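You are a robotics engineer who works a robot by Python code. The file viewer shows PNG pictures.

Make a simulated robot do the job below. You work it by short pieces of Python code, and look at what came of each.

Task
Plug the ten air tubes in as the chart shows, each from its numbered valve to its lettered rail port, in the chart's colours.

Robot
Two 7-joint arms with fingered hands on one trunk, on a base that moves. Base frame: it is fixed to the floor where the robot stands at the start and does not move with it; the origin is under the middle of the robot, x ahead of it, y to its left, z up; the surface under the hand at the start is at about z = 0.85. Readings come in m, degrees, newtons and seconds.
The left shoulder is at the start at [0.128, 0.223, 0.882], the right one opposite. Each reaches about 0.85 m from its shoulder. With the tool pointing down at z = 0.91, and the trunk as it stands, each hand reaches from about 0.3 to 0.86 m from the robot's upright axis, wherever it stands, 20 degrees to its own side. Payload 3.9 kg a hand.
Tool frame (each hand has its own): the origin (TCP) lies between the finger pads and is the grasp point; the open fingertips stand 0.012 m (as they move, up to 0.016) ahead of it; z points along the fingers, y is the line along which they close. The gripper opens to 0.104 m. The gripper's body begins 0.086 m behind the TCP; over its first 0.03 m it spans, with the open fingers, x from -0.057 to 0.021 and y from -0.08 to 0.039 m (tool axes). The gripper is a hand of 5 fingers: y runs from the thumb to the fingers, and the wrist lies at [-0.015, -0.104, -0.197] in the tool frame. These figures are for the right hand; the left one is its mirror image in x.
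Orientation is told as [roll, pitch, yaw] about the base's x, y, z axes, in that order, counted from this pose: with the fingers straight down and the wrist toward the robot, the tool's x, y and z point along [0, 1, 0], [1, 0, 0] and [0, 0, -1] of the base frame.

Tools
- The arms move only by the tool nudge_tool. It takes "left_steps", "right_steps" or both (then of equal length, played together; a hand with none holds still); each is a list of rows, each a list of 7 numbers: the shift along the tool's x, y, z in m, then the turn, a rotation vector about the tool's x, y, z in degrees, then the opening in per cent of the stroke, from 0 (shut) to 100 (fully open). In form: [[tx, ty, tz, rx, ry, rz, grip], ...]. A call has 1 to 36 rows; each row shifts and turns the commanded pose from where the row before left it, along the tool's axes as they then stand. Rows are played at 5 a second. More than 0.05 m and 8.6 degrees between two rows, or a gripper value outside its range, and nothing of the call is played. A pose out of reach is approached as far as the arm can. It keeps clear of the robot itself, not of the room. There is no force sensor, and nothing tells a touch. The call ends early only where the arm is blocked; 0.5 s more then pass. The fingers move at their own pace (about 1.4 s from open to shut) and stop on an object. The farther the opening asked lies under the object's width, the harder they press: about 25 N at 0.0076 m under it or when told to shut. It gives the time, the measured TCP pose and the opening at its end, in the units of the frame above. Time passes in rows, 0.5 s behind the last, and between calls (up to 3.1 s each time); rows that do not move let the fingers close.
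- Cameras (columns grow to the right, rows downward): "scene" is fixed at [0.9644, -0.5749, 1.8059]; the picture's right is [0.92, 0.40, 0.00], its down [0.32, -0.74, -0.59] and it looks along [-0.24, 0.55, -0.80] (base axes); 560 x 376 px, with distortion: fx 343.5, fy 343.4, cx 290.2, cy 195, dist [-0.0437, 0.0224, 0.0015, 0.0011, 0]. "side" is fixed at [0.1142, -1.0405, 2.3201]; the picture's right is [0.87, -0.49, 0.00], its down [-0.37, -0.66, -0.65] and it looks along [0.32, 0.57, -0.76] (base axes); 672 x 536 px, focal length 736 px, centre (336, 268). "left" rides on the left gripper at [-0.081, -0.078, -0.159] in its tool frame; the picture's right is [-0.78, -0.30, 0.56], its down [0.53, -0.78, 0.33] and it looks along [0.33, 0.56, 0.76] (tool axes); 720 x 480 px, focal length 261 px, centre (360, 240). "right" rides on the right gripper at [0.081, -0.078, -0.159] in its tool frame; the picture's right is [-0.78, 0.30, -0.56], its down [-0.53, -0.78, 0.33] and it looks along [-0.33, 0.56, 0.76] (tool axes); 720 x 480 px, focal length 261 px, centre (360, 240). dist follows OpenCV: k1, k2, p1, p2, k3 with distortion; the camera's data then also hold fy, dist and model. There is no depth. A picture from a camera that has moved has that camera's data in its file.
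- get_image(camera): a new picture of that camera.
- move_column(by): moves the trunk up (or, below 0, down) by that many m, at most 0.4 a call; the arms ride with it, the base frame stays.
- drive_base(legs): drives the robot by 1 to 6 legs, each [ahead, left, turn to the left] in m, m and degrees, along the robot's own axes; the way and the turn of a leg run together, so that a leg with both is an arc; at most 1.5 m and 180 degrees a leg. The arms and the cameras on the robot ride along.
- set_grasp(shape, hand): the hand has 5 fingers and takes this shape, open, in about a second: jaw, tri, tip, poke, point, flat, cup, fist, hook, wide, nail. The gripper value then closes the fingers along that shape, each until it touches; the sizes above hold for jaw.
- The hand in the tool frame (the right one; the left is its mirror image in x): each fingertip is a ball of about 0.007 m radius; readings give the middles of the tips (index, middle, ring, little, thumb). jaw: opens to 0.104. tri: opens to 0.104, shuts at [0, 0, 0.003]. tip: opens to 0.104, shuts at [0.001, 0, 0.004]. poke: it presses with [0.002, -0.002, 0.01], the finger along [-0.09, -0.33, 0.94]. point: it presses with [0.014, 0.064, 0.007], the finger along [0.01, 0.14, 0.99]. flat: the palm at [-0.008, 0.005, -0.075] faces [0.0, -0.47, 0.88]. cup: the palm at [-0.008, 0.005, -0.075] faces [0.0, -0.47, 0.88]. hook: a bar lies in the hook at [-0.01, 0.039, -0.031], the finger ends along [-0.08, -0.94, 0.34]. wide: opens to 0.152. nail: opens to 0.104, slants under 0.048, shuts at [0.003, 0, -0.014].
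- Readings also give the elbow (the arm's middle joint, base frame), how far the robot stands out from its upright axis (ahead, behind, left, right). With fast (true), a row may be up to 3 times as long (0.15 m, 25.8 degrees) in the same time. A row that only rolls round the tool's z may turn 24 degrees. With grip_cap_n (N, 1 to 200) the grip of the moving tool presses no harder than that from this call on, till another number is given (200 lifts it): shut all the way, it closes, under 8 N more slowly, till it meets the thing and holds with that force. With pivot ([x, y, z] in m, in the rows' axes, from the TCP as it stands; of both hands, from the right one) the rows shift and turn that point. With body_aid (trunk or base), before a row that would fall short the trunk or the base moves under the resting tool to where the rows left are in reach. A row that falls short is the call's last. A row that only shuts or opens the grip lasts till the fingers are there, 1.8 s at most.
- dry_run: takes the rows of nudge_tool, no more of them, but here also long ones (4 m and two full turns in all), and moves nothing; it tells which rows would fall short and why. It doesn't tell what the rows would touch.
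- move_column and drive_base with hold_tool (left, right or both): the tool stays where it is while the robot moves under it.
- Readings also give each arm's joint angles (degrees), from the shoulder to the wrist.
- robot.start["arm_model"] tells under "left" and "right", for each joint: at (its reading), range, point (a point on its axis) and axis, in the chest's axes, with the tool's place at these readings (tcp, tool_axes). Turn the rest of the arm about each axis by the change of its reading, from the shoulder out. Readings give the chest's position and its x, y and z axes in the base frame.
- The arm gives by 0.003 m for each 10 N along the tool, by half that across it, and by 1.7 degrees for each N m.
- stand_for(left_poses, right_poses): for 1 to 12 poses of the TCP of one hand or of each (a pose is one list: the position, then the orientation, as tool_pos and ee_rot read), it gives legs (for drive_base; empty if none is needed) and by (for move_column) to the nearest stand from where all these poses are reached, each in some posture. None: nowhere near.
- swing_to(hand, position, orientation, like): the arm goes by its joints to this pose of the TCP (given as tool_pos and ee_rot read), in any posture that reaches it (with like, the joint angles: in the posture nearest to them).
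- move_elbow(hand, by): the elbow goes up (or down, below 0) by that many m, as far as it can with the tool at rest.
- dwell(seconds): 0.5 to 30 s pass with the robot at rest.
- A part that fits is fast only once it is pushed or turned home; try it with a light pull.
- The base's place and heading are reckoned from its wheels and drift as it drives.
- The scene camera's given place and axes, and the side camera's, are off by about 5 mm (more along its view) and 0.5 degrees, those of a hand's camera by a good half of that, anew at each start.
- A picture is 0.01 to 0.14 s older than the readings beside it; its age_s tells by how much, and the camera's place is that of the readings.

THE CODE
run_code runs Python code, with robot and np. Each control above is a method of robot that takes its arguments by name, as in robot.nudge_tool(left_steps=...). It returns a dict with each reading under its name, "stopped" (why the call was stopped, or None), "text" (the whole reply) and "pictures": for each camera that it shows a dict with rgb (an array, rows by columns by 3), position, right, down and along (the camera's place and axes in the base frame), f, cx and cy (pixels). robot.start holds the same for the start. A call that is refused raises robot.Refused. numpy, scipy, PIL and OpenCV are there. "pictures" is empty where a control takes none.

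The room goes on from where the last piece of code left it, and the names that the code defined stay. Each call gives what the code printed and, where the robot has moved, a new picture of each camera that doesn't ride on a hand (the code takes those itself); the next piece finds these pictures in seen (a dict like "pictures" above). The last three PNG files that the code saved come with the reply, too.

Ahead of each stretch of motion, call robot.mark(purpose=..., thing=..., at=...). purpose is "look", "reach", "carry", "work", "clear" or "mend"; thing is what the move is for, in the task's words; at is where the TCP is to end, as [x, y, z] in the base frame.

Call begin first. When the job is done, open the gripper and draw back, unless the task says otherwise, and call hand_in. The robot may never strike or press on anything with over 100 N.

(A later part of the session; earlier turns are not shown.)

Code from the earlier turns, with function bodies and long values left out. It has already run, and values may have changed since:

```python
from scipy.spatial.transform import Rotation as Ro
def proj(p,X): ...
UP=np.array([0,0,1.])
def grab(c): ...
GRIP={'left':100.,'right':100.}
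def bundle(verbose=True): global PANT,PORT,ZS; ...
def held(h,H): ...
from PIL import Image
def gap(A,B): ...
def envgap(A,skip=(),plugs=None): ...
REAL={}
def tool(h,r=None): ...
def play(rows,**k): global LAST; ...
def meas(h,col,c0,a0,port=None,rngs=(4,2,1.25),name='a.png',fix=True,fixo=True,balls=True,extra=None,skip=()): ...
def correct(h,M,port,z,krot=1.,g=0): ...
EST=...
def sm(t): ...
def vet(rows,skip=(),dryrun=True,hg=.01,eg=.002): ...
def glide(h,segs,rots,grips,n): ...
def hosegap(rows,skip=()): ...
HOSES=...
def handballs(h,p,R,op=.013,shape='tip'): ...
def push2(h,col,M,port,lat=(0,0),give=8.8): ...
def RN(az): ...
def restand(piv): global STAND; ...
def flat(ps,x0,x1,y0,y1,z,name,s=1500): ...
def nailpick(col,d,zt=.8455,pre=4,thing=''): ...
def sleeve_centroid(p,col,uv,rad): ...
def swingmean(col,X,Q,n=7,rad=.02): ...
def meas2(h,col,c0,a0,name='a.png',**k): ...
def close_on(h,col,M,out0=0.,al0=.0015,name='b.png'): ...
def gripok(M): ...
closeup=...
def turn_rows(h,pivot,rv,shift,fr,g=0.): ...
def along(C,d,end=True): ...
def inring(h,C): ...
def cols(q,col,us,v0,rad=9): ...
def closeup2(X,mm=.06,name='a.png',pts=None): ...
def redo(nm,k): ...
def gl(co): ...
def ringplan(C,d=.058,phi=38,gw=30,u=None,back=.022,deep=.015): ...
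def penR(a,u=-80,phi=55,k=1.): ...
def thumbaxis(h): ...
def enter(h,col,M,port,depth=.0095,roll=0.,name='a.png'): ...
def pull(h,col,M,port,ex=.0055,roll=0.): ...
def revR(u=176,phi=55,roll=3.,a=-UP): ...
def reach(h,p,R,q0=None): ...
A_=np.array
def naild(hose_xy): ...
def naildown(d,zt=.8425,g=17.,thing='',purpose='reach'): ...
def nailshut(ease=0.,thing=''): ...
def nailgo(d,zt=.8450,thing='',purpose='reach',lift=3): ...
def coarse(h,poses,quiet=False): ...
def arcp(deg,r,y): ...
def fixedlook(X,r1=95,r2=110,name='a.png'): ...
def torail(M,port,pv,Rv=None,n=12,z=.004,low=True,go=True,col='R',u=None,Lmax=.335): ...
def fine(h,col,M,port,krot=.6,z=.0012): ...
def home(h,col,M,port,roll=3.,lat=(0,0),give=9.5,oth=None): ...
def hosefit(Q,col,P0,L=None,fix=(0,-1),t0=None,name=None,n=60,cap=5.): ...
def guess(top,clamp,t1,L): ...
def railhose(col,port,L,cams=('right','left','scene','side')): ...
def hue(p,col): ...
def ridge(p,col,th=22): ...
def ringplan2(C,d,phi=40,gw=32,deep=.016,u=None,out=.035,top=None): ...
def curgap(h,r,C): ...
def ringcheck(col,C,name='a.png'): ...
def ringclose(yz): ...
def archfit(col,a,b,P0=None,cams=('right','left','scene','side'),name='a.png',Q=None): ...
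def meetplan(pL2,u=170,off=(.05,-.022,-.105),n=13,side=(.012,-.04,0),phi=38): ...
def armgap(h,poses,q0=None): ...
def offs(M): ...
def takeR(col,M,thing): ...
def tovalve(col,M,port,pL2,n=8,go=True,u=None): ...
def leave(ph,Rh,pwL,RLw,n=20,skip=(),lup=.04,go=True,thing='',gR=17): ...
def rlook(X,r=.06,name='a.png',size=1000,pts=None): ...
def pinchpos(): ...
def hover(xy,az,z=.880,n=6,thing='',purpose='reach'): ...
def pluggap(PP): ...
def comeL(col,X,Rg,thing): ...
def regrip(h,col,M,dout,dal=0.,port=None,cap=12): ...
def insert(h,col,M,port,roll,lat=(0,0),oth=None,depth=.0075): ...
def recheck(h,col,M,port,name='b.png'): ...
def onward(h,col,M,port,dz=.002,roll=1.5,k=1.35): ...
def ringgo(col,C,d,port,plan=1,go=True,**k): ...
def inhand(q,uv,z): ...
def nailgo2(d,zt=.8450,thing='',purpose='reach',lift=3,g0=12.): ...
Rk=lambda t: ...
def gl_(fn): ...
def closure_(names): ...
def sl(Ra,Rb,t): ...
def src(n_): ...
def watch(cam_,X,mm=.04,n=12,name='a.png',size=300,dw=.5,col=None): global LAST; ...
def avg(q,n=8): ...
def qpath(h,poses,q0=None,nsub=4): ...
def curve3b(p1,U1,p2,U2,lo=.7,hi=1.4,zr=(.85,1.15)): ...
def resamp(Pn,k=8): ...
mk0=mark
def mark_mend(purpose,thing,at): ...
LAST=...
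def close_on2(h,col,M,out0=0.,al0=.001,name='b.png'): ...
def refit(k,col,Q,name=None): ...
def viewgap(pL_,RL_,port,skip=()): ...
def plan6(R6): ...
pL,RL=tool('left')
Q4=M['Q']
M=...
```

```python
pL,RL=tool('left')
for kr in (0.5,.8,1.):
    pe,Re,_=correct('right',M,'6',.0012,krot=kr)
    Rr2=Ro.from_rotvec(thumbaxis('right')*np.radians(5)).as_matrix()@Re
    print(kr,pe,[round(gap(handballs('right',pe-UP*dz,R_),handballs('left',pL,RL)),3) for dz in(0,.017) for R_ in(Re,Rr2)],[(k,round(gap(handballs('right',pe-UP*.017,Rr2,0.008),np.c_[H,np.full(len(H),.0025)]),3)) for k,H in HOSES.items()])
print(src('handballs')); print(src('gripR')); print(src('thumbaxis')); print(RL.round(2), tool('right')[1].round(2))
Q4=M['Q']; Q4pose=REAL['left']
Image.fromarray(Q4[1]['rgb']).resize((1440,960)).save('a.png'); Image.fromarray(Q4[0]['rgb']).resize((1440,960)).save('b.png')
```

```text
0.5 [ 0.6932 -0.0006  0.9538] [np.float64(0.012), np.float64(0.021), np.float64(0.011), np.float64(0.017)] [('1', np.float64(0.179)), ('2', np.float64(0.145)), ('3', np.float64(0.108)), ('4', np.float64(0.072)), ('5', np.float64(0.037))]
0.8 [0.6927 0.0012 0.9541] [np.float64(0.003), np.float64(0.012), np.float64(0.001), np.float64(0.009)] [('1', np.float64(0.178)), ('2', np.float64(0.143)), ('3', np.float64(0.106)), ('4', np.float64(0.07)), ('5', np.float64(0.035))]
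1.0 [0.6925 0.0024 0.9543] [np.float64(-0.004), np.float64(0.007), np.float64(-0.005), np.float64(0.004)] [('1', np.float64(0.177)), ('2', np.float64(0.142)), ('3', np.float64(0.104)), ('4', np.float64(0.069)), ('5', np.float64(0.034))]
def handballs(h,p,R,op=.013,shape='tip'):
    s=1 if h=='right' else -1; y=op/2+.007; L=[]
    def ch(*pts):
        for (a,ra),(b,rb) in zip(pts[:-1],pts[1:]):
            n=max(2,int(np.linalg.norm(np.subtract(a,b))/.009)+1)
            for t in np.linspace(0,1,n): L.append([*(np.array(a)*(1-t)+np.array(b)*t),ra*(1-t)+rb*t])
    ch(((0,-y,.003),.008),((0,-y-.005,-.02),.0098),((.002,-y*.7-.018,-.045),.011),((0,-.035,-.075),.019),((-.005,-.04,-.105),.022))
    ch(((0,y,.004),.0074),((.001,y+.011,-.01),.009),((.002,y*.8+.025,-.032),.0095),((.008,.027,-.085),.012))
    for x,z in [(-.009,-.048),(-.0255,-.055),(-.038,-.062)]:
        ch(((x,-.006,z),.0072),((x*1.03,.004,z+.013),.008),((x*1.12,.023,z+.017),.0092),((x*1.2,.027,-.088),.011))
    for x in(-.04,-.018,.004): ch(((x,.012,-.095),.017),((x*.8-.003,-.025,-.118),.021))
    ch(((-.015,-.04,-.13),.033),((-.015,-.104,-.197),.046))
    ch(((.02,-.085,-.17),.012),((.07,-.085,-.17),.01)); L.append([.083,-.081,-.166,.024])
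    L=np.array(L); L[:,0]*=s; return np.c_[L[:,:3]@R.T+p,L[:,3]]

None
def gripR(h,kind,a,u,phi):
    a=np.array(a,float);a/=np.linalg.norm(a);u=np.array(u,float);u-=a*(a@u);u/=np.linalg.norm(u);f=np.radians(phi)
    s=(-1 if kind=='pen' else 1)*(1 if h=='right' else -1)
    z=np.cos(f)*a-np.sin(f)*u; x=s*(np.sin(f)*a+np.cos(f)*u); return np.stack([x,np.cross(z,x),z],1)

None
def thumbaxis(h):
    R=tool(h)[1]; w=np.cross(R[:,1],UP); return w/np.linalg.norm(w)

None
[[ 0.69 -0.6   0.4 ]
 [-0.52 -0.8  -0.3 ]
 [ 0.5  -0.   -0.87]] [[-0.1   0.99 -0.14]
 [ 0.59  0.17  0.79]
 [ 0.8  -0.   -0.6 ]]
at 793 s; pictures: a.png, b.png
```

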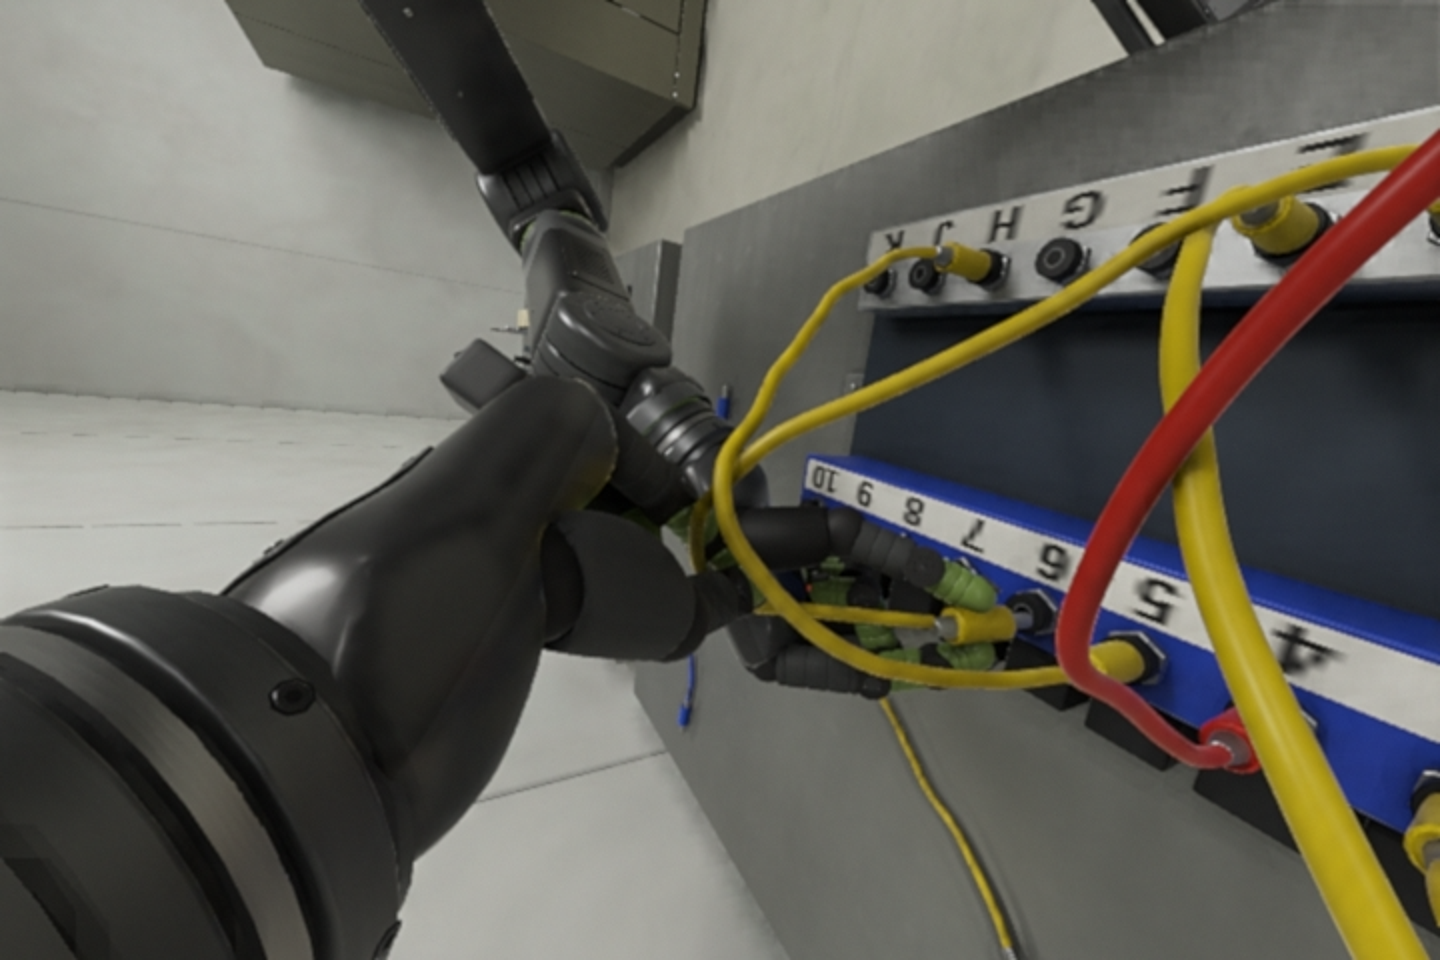

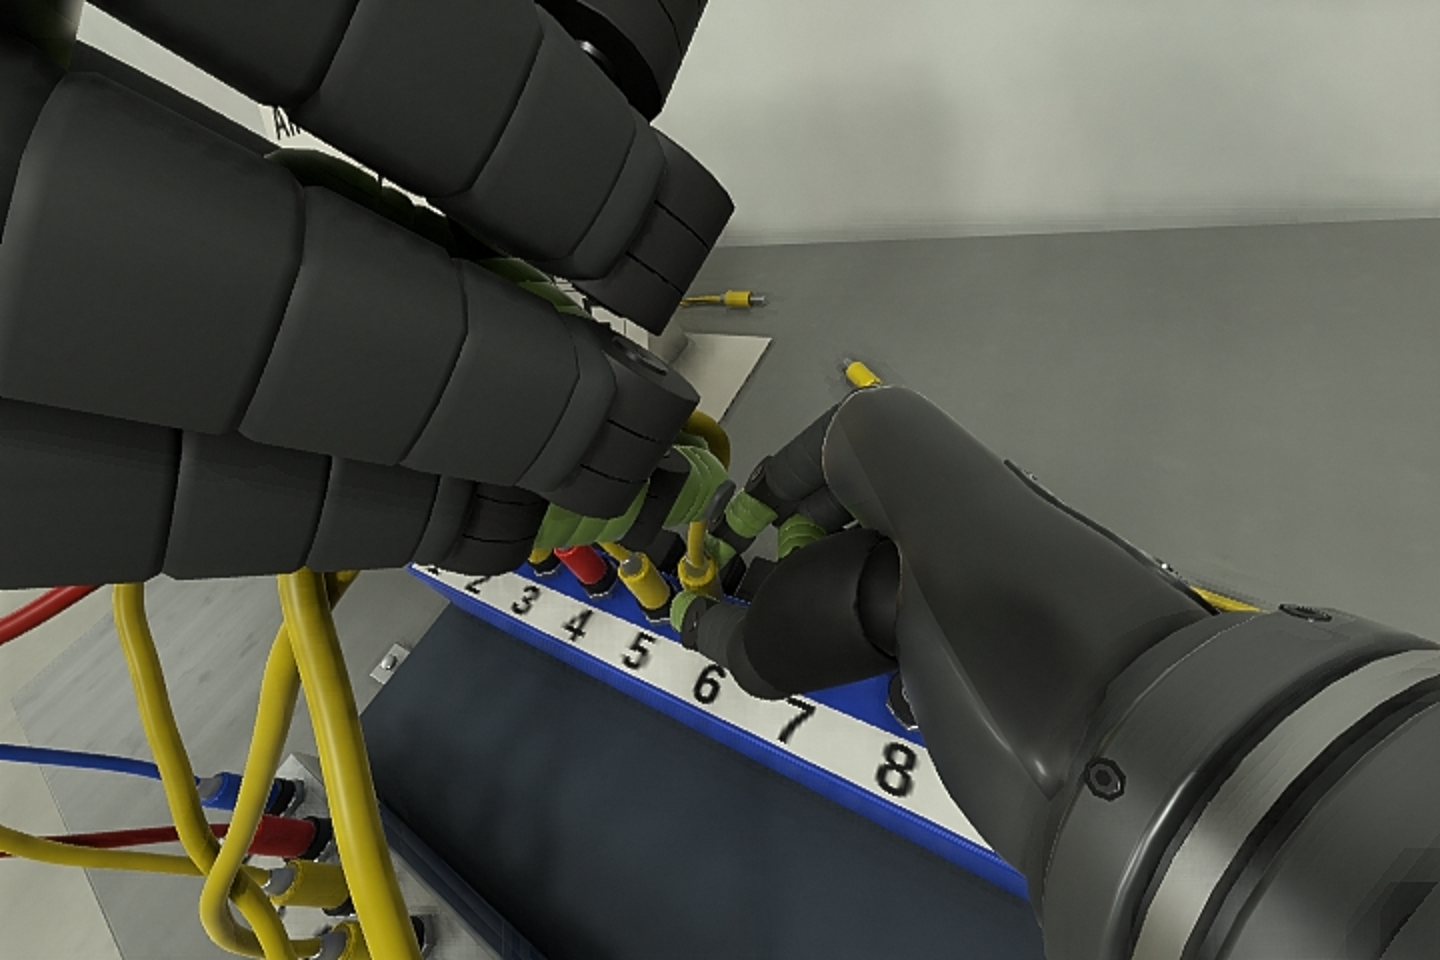

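```python
for k in '345':
    try:
        H_=refit(k,'R' if k=='4' else 'Y',Q4+[grab('scene'),grab('side')]); print(k,np.abs(H_-HOSES[k]).max().round(4))
        if np.abs(H_-HOSES[k]).max()<.012: HOSES[k]=H_
    except Exception as e: print(k,e)
pL,RL=tool('left'); pe,Re,_=correct('right',M,'6',.0012,krot=1.)
res=[]
for b in (.035,.05,.065):
  for dx in (-.02,-.01,0,.01,.02):
    for dy in (-.03,-.02,-.01,0,.01):
        p2=pL-RL[:,2]*b+A_([dx,dy,0]); vg=viewgap(p2,RL,'6')
        g=min(gap(handballs('right',pe-UP*dz,Re),handballs('left',p2,RL,.025)) for dz in(0,.017))
        g5=gap(handballs('left',p2,RL,.025),np.c_[HOSES['5'],np.full(len(HOSES['5']),.0025)])
        if vg[0]>4 and g>.01: print(b,dx,dy,p2.round(3),vg,round(g,3),round(g5,3))
```

```text
length 0.349 seen [16, 36, 26, 60]
3 0.0152
length 0.347 seen [12, 31, 40, 60]
4 0.0121
length 0.348 seen [8, 60, 22, 39]
5 0.0038
at 793 s; pictures: none, as the robot has not moved
```

```python
def viewgap2(pL_,RL_,port):
    q0=Q4[1]; p0,R0=Q4pose; q_=dict(q0); T_=RL_@R0.T; q_['position']=pL_+T_@(q0['position']-p0)
    for k_ in('right','down','along'): q_[k_]=T_@q0[k_]
    ax=PORT[port]+np.outer(np.linspace(-.003,.04,8),UP); uv=proj(q_,ax); dp=np.linalg.norm(ax-q_['position'],axis=1).min(); out={}
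    for k_,H in HOSES.items():
        dh=np.linalg.norm(H-q_['position'],axis=1); m_=(dh<dp)&((H-q_['position'])@q_['along']>.02)
        if m_.any(): out[k_]=round(float((np.linalg.norm(proj(q_,H[m_])[:,None]-uv[None],axis=2).min(1)-261*.0025/dh[m_]-8).min()))
    return {k:v for k,v in out.items() if v<25}
print(viewgap2(pL,RL,'6'))
for b in (.03,.05):
  for dx in (-.02,0,.02):
    for dy in (-.03,-.015,0,):
        p2=pL-RL[:,2]*b+A_([dx,dy,0]); vg=viewgap2(p2,RL,'6')
        g=min(gap(handballs('right',pe-UP*dz,Re),handballs('left',p2,RL,.025)) for dz in(0,.017))
        g5=gap(handballs('left',p2,RL,.025),np.c_[HOSES['5'],np.full(len(HOSES['5']),.0025)])
        print(b,dx,dy,p2.round(3),vg,round(g,3),round(g5,3))
```

```text
{'3': 13, '4': 11, '5': 15}
0.03 -0.02 -0.03 [ 0.647 -0.051  1.079] {} -0.03 0.023
0.03 -0.02 -0.015 [ 0.647 -0.036  1.079] {'5': 24} -0.023 0.013
0.03 -0.02 0 [ 0.647 -0.021  1.079] {'3': 6, '4': 12, '5': 19} -0.013 0.004
0.03 0 -0.03 [ 0.667 -0.051  1.079] {'5': 23} -0.031 0.032
0.03 0 -0.015 [ 0.667 -0.036  1.079] {'5': 18} -0.025 0.023
0.03 0 0 [ 0.667 -0.021  1.079] {'3': 13, '4': 12, '5': 13} -0.013 0.015
0.03 0.02 -0.03 [ 0.687 -0.051  1.079] {'5': 14} -0.016 0.043
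0.03 0.02 -0.015 [ 0.687 -0.036  1.079] {'5': 10} -0.008 0.035
0.03 0.02 0 [ 0.687 -0.021  1.079] {'4': 19, '5': 7} -0.0 0.029
0.05 -0.02 -0.03 [ 0.639 -0.045  1.096] {} -0.03 0.026
0.05 -0.02 -0.015 [ 0.639 -0.03   1.096] {'3': 24, '5': 21} -0.021 0.016
0.05 -0.02 0 [ 0.639 -0.015  1.096] {'3': 6, '4': 13, '5': 17} -0.01 0.01
0.05 0 -0.03 [ 0.659 -0.045  1.096] {'5': 20} -0.029 0.035
0.05 0 -0.015 [ 0.659 -0.03   1.096] {'5': 16} -0.025 0.025
0.05 0 0 [ 0.659 -0.015  1.096] {'3': 12, '4': 12, '5': 12} -0.012 0.018
0.05 0.02 -0.03 [ 0.679 -0.045  1.096] {'5': 13} -0.017 0.045
0.05 0.02 -0.015 [ 0.679 -0.03   1.096] {'5': 9} -0.012 0.037
0.05 0.02 0 [ 0.679 -0.015  1.096] {'3': 22, '4': 17, '5': 7} -0.003 0.03
at 793 s; pictures: none, as the robot has not moved
```

```python
for b in (.05,.07,.09,.11):
  for dx in (0,.015,.03):
    for dy in (0,.008,.016):
        p2=pL-RL[:,2]*b+A_([dx,dy,0]); vg=viewgap2(p2,RL,'6')
        g=min(gap(handballs('right',pe-UP*dz,Re),handballs('left',p2,RL,.02)) for dz in(0,.017))
        g5=gap(handballs('left',p2,RL,.025),np.c_[HOSES['5'],np.full(len(HOSES['5']),.0025)])
        if g>0 and min(vg.values())>0: print(b,dx,dy,p2.round(3),vg,round(g,3),round(g5,3),envgap(handballs('left',p2,RL,.025)))
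print(src('vet')); print(src('glide')); print(src('armgap'))
```

```text
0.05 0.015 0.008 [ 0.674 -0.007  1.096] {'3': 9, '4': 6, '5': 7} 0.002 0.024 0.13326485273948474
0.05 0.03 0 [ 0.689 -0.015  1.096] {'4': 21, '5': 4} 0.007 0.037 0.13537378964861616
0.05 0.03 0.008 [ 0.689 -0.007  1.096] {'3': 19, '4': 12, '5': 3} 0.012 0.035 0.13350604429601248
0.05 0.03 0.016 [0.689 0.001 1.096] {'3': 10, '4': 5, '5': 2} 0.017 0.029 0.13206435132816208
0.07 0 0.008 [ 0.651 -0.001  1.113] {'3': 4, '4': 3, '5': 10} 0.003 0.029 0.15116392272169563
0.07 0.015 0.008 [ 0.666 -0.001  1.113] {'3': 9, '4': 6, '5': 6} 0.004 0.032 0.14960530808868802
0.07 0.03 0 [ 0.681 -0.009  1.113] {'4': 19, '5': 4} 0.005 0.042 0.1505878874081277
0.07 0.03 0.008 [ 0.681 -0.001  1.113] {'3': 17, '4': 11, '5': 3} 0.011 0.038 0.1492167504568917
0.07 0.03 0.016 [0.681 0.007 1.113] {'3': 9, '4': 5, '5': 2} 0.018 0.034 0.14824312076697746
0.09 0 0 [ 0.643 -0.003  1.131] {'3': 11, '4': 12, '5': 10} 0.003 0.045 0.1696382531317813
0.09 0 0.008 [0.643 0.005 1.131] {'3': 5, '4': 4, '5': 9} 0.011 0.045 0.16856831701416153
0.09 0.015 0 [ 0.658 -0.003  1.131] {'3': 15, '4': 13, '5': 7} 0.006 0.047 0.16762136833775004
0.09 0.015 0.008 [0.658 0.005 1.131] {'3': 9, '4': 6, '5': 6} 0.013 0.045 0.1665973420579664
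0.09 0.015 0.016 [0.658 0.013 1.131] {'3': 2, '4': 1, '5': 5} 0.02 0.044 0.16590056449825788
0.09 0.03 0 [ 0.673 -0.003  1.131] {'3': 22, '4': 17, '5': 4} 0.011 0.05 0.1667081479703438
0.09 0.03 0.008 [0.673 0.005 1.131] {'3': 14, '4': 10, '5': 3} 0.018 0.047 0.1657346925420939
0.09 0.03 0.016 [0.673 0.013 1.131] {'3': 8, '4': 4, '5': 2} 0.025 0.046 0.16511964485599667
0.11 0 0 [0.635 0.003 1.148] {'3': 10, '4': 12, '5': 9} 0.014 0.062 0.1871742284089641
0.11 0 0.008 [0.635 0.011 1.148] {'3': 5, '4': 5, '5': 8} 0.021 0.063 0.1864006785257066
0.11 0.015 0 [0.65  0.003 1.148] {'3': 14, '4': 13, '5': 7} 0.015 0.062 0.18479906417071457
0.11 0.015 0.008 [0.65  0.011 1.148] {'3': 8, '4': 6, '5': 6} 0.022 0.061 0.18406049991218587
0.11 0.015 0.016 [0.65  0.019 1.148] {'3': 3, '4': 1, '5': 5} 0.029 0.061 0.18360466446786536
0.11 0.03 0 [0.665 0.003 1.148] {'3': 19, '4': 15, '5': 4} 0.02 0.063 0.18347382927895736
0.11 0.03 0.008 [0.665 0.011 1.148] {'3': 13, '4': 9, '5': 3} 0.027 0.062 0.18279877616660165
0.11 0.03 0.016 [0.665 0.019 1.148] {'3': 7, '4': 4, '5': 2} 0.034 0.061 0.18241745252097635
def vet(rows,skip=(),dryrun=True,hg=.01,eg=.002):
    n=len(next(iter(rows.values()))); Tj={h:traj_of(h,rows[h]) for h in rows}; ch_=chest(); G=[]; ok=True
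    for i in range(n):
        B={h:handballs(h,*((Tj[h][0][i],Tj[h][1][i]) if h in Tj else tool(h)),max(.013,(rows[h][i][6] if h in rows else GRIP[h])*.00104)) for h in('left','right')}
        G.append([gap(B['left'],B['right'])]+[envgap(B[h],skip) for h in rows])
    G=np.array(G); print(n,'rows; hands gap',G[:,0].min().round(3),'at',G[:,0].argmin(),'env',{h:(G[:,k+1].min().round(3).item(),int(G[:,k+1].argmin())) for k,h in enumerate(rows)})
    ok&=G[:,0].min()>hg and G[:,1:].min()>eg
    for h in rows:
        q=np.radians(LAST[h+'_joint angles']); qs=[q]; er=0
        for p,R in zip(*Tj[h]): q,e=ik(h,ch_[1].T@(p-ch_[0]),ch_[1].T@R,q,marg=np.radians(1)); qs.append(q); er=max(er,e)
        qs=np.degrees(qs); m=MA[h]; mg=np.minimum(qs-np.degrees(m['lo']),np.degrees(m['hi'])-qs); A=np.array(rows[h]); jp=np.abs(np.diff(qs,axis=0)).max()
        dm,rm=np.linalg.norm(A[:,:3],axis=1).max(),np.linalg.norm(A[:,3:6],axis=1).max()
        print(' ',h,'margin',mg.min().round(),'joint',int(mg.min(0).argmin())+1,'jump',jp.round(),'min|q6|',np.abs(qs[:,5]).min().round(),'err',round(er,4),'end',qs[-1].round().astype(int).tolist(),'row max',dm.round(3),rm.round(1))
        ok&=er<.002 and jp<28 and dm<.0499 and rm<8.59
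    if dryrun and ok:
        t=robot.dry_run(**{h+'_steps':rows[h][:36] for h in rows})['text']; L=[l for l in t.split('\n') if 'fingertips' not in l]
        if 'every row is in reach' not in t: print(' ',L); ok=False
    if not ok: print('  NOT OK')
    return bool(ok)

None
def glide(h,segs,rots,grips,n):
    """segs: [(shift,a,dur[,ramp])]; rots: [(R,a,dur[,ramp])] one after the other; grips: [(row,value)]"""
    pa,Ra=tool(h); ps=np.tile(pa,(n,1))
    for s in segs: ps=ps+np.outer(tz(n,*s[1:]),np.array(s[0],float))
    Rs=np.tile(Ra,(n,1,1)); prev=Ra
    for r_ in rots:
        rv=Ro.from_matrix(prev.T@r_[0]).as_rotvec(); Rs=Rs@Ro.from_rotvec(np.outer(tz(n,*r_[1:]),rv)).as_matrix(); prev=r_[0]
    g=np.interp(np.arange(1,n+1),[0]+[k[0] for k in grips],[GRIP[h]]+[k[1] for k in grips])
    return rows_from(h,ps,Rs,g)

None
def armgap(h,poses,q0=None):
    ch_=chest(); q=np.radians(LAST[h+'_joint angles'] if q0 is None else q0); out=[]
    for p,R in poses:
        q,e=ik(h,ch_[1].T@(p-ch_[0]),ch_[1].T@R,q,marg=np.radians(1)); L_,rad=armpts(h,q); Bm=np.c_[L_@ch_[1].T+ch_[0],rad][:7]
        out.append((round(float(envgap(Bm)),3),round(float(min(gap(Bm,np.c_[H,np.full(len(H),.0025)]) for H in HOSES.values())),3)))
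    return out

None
at 793 s; pictures: none, as the robot has not moved
```

```python
pL,RL=tool('left'); p2=pL-RL[:,2]*.085+A_([.015,0,0]); n=9
rows={'left':glide('left',[(-RL[:,2]*.085,2,7,3),(A_([.015,0,0]),3,6,3)],[],[(1,22),(3,22),(6,28),(n,24)],n)}
ok=vet(rows,hg=.008); print(hosegap(rows),p2)
if ok:
    mk0('mend','yellow tube 6, let the hose go',p2); play(rows); EST['left']=None
    M=meas('right','Y',M['c'],M['a'],port='6',rngs=(6,3,2,1.25),name='a.png')
    Q4=M['Q']; Q4pose=REAL['left']
    Image.fromarray(Q4[1]['rgb']).resize((1440,960)).save('b.png'); Image.fromarray(Q4[0]['rgb']).resize((1440,960)).save('c.png')
```

```text
9 rows; hands gap 0.02 at 4 env {'left': (0.101, 0)}
  left margin 7.0 joint 2 jump 4.0 min|q6| 82.0 err 0.0001 end [89, -7, -78, 41, 125, -85, -119] row max 0.02 0.0
  hoses {'left': (0.012, 2, '5')}
0.012 [ 0.6605 -0.0041  1.1264]
fit [0.6918 0.0069 0.9545] [-0.086  0.188 -0.978] [[29, 0, 17], [44, 20, 9]] [[0.12, None, -0.15], [-0.01, -0.0, 0.64]]
right in hand: c [0.6 0.1 4.7] a [-0.661 -0.047  0.749] phi 41.4 | outward 1.2 along 0.4
tip - port [-2.5  5.8  5.2] tilt 11.9 cams [(7, [1.7, 1.5, 1.4]), (14, [0.4, -0.6, -0.5])] open 0.008
at 796 s; pictures: scene, side, a.png, b.png, c.png
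```

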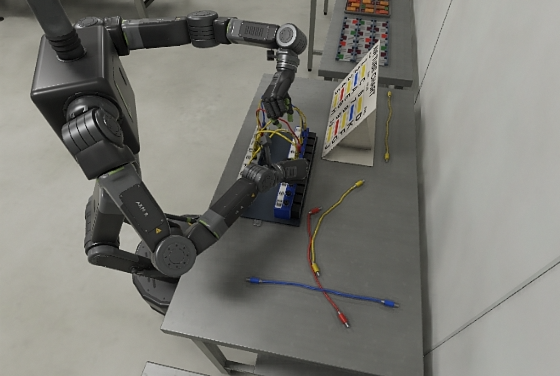

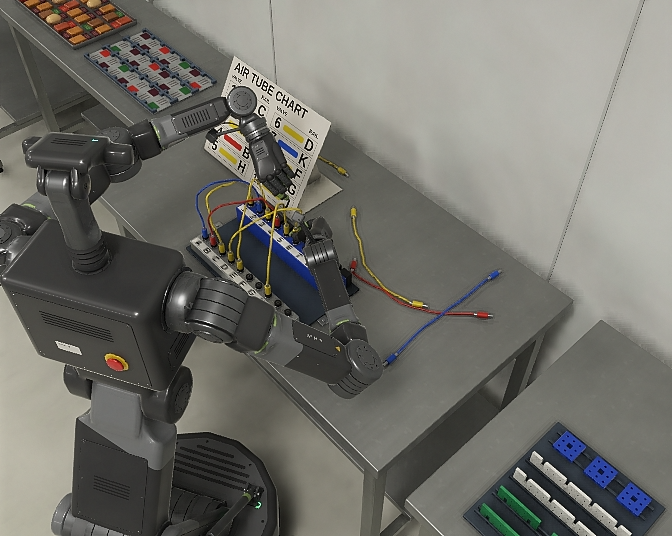

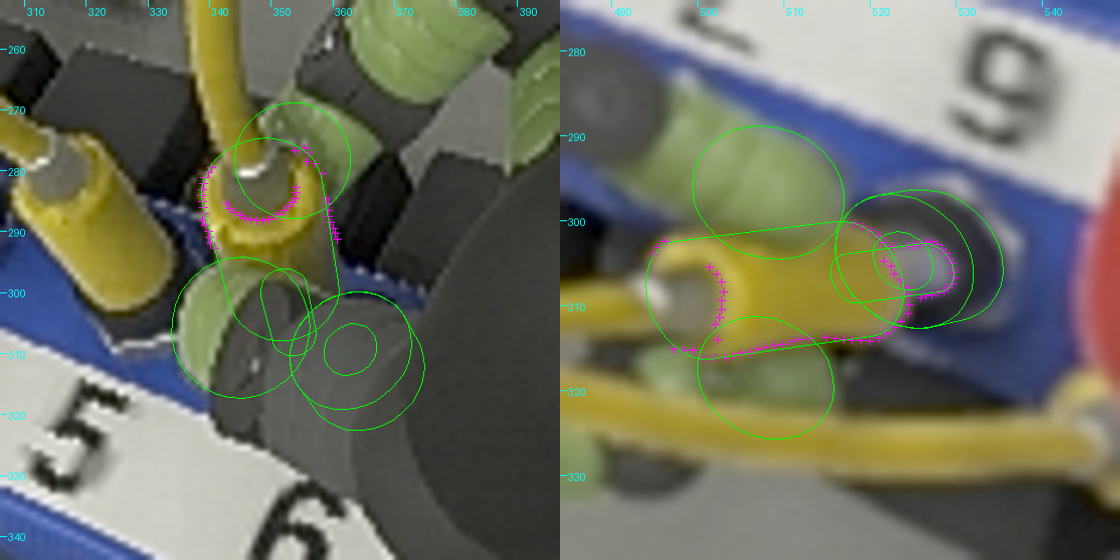

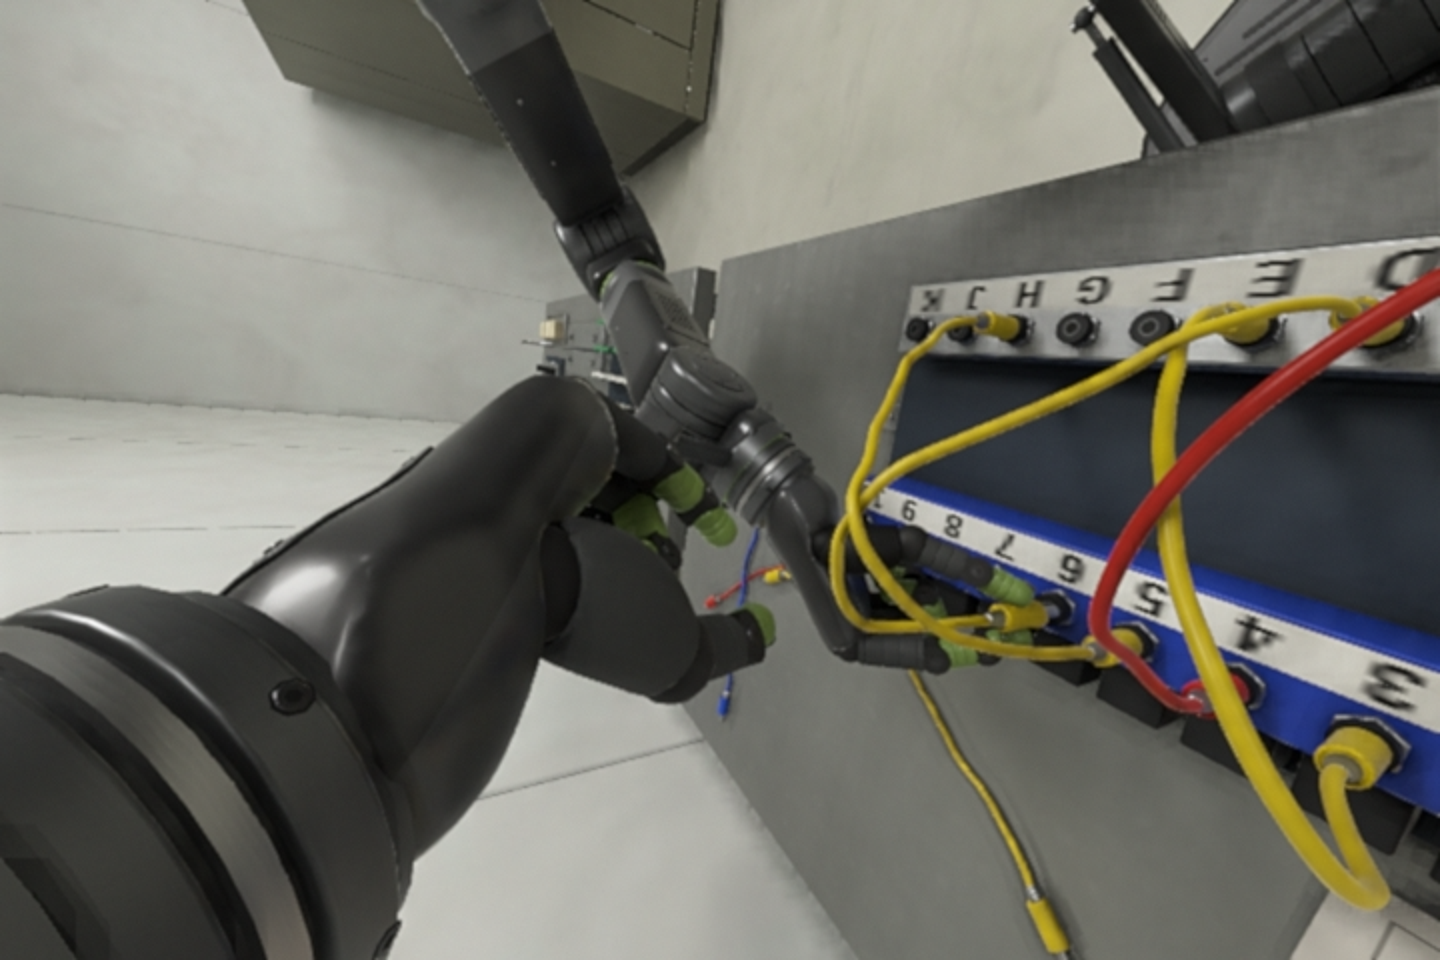

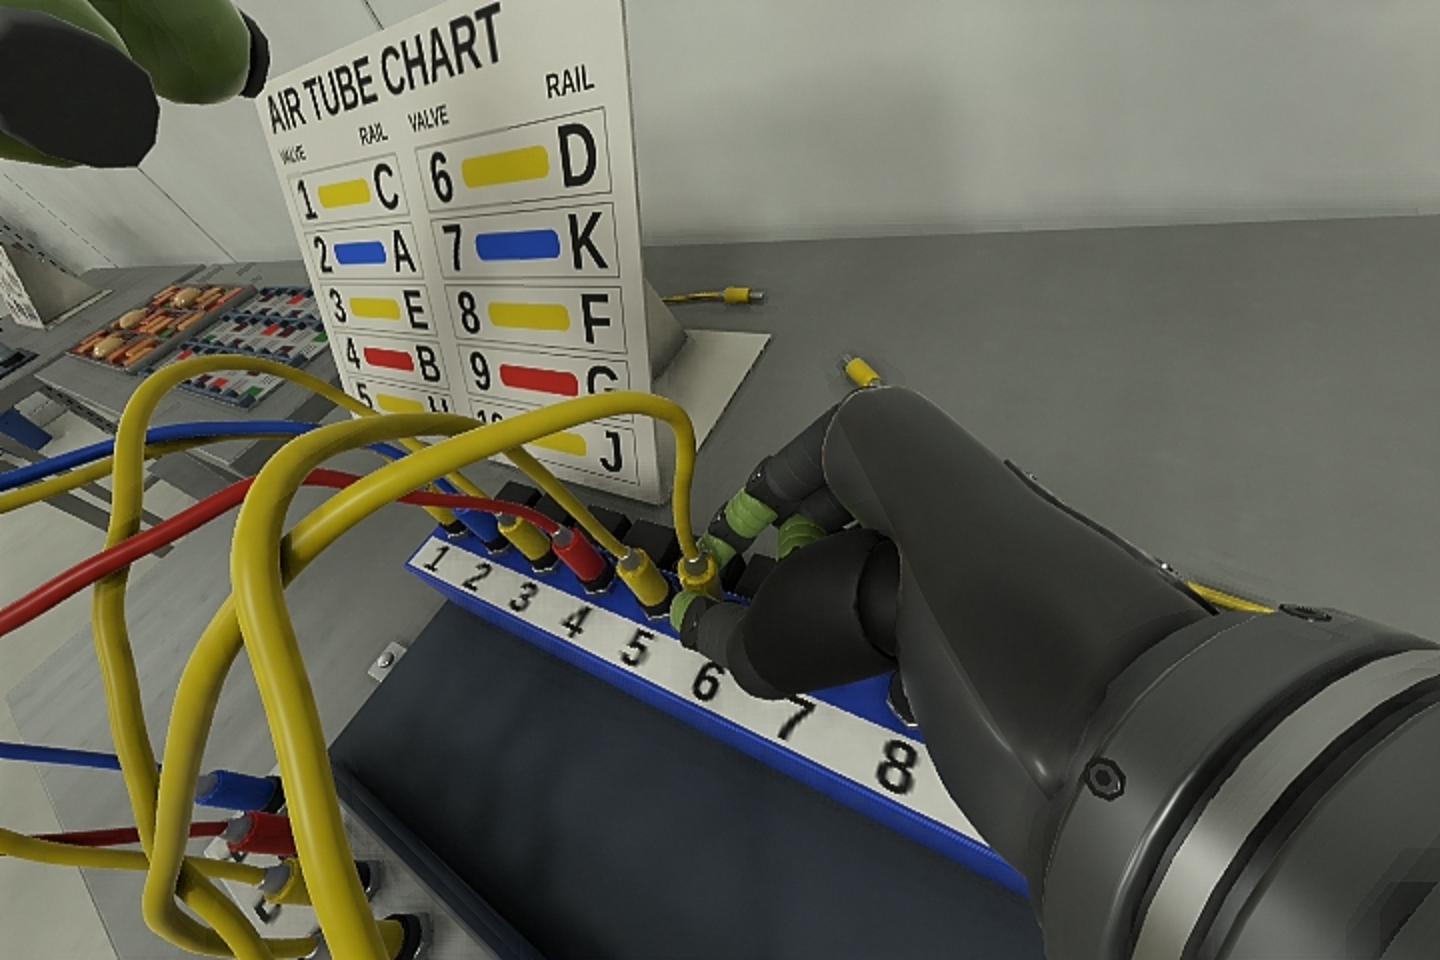

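```python
pe,Re,_=correct('right',M,'6',.0015,krot=.9); pL,RL=tool('left'); pa,Ra=tool('right'); n=4
rows={'right':glide('right',[(pe-pa,0,n,2)],[(Re,0,n,2)],[(n,0)],n),'left':glide('left',[(-RL[:,2]*.022+A_([.003,0,0]),0,3,1.5)],[],[(n,GRIP['left'])],n)}
ok=vet(rows,hg=.008); print(hosegap(rows))
if ok:
    mk0('mend','yellow tube to valve 6',pe); play(rows,grip_cap_n=25); EST['right']=(pe,Re); EST['left']=None
    M=meas('right','Y',*held('right',M['H']),port='6',name='a.png'); closeup(M,'6')
```

```text
4 rows; hands gap 0.022 at 3 env {'right': (0.02, 3), 'left': (0.169, 0)}
  right margin 36.0 joint 4 jump 4.0 min|q6| 34.0 err 0.0001 end [23, 45, -35, 108, 31, -45, 78] row max 0.001 4.0
  left margin 16.0 joint 2 jump 2.0 min|q6| 84.0 err 0.0002 end [91, -6, -77, 43, 125, -86, -117] row max 0.012 0.0
  hoses {'right': (0.028, 0, '5'), 'left': (0.048, 0, '5')}
0.028
fit [0.6933 0.0058 0.9501] [-0.067  0.021 -0.998] [[24, 0, 17], [29, 0, 9]] [[0.09, None, -0.02], [0.05, None, -0.23]]
right in hand: c [0.6 0.4 4.8] a [-0.651 -0.103  0.752] phi 40.9 | outward 1.2 along 0.4
tip - port [-0.6  0.3  0.3] tilt 4.0 cams [(7, [1.7, -0.4, 0.7]), (16, [0.4, -0.8, -0.1])] open 0.0046
at 797 s; pictures: scene, side, a.png, b.png
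```

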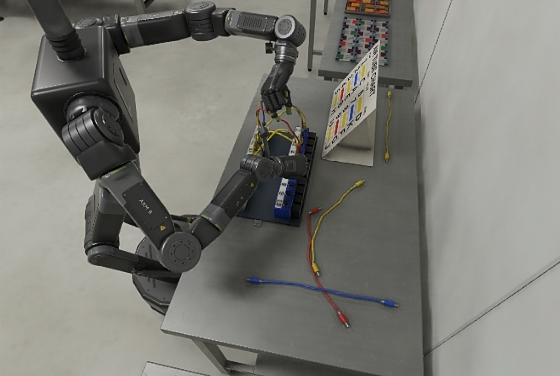

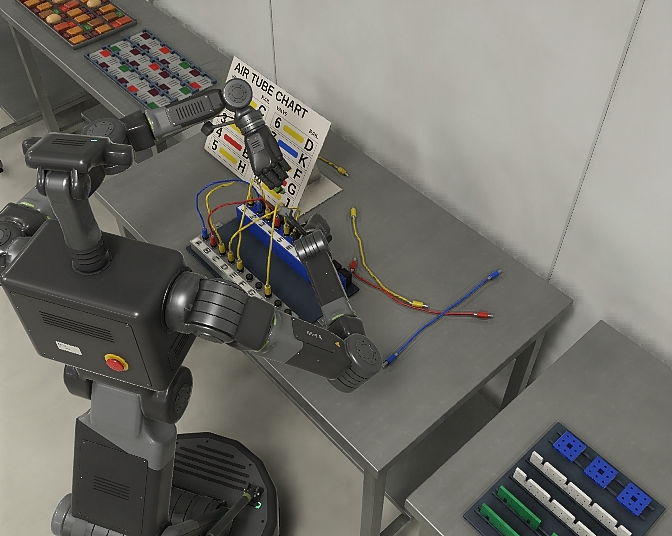

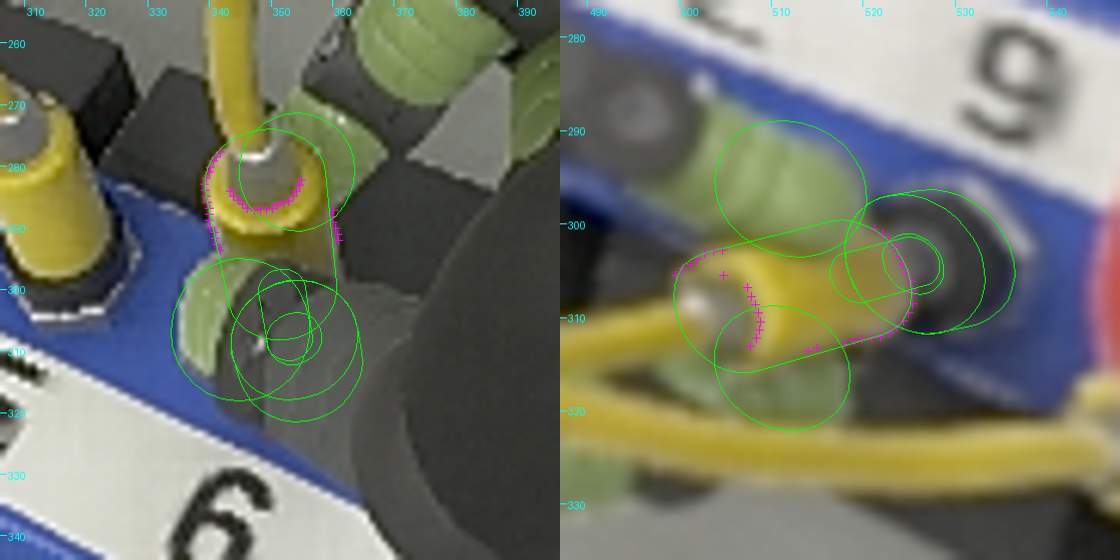

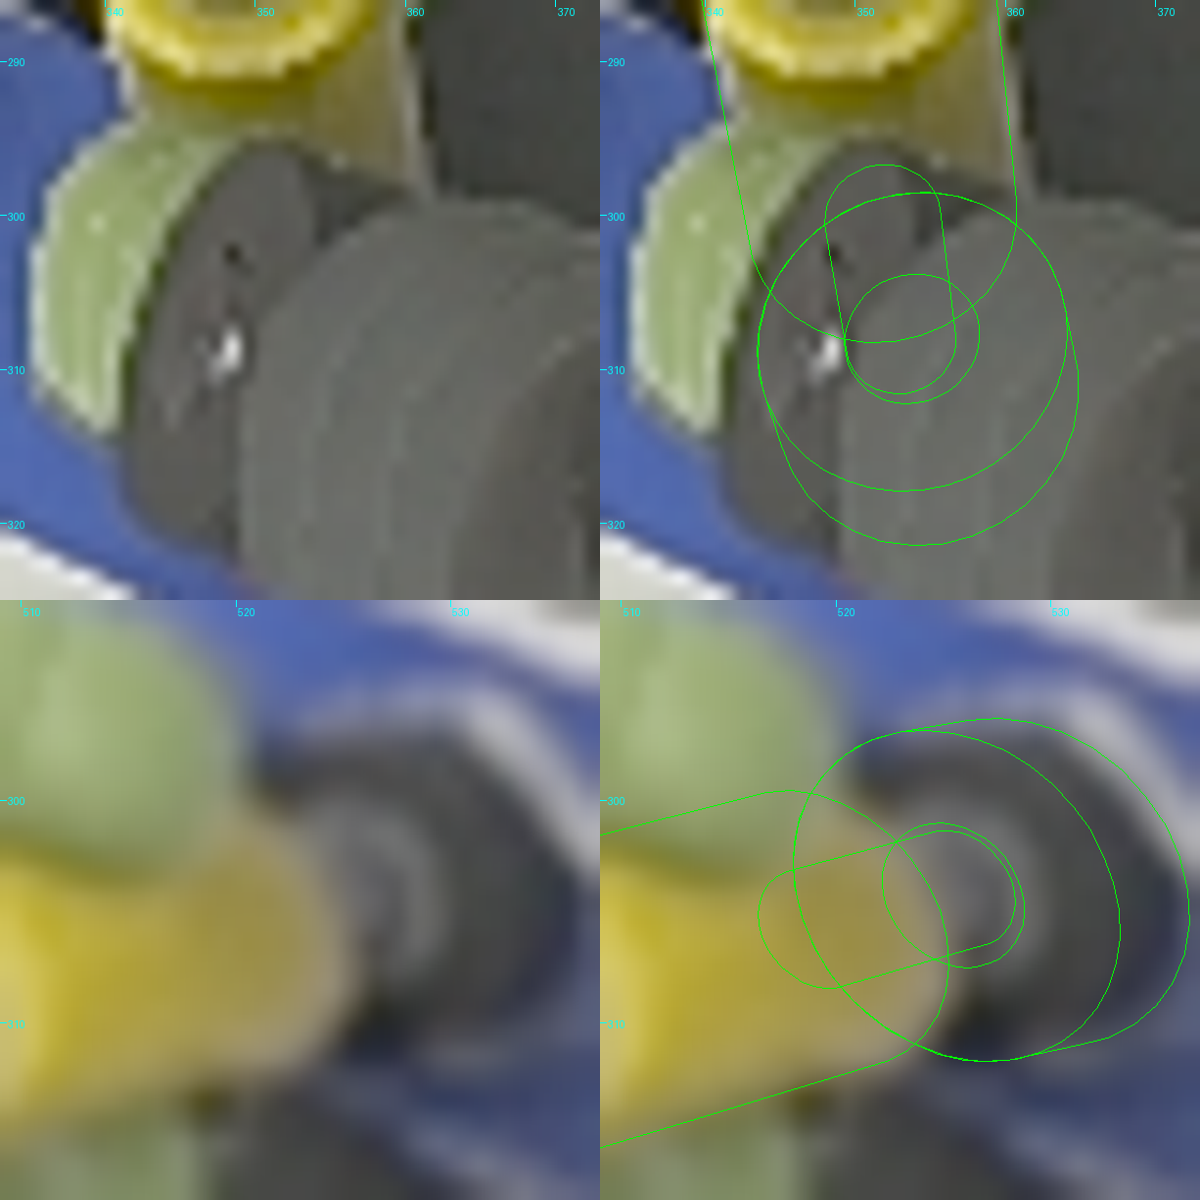

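```python
M['err']=A_([0.,.0003,.0005])
mark=mark_mend
try:
    M=insert('right','Y',M,'6',5)
finally:
    mark=mk0
```

```text
fit [0.6925 0.0052 0.9444] [-0.059  0.081 -0.995] [[24, 0, 18], [29, 0, 7]] [[0.03, None, -0.15], [0.18, None, -0.08]]
right in hand: c [0.7 0.4 4.7] a [-0.61  -0.097  0.787] phi 37.8 | outward 1.2 along 0.4
tip - port [-1.1  1.3 -5.3] tilt 5.8 cams [(5, [1.6, 0.6, 1.3]), (14, [0.5, -0.6, -0.0])] open 0.0045
give [-0.5 -0.3  2.2] turn [0.2  0.11 0.04]
push 14.7
hands gap 0.039
fit [0.6916 0.0063 0.9373] [-0.009  0.028 -1.   ] [[31, 0, 17], [29, 0, 11]] [[0.06, None, -0.04], [0.16, None, -0.1]]
right in hand: c [2.  0.3 3.9] a [-0.658 -0.138  0.74 ] phi 41.6 | outward 1.7 along -1.2
tip - port [ -0.7   1.1 -12.5] tilt 1.7 cams [(6, [1.6, 2.7, 1.3]), (14, [0.1, -0.8, 0.7])] open 0.0048
give [-1.   0.4  8.2] turn [ 0.64 -0.25  0.43]
[[0.0009, 0.0092, 0.0042], [0.0027, -0.0127, 0.0029]]
at 800 s; pictures: scene, side, b.png
```

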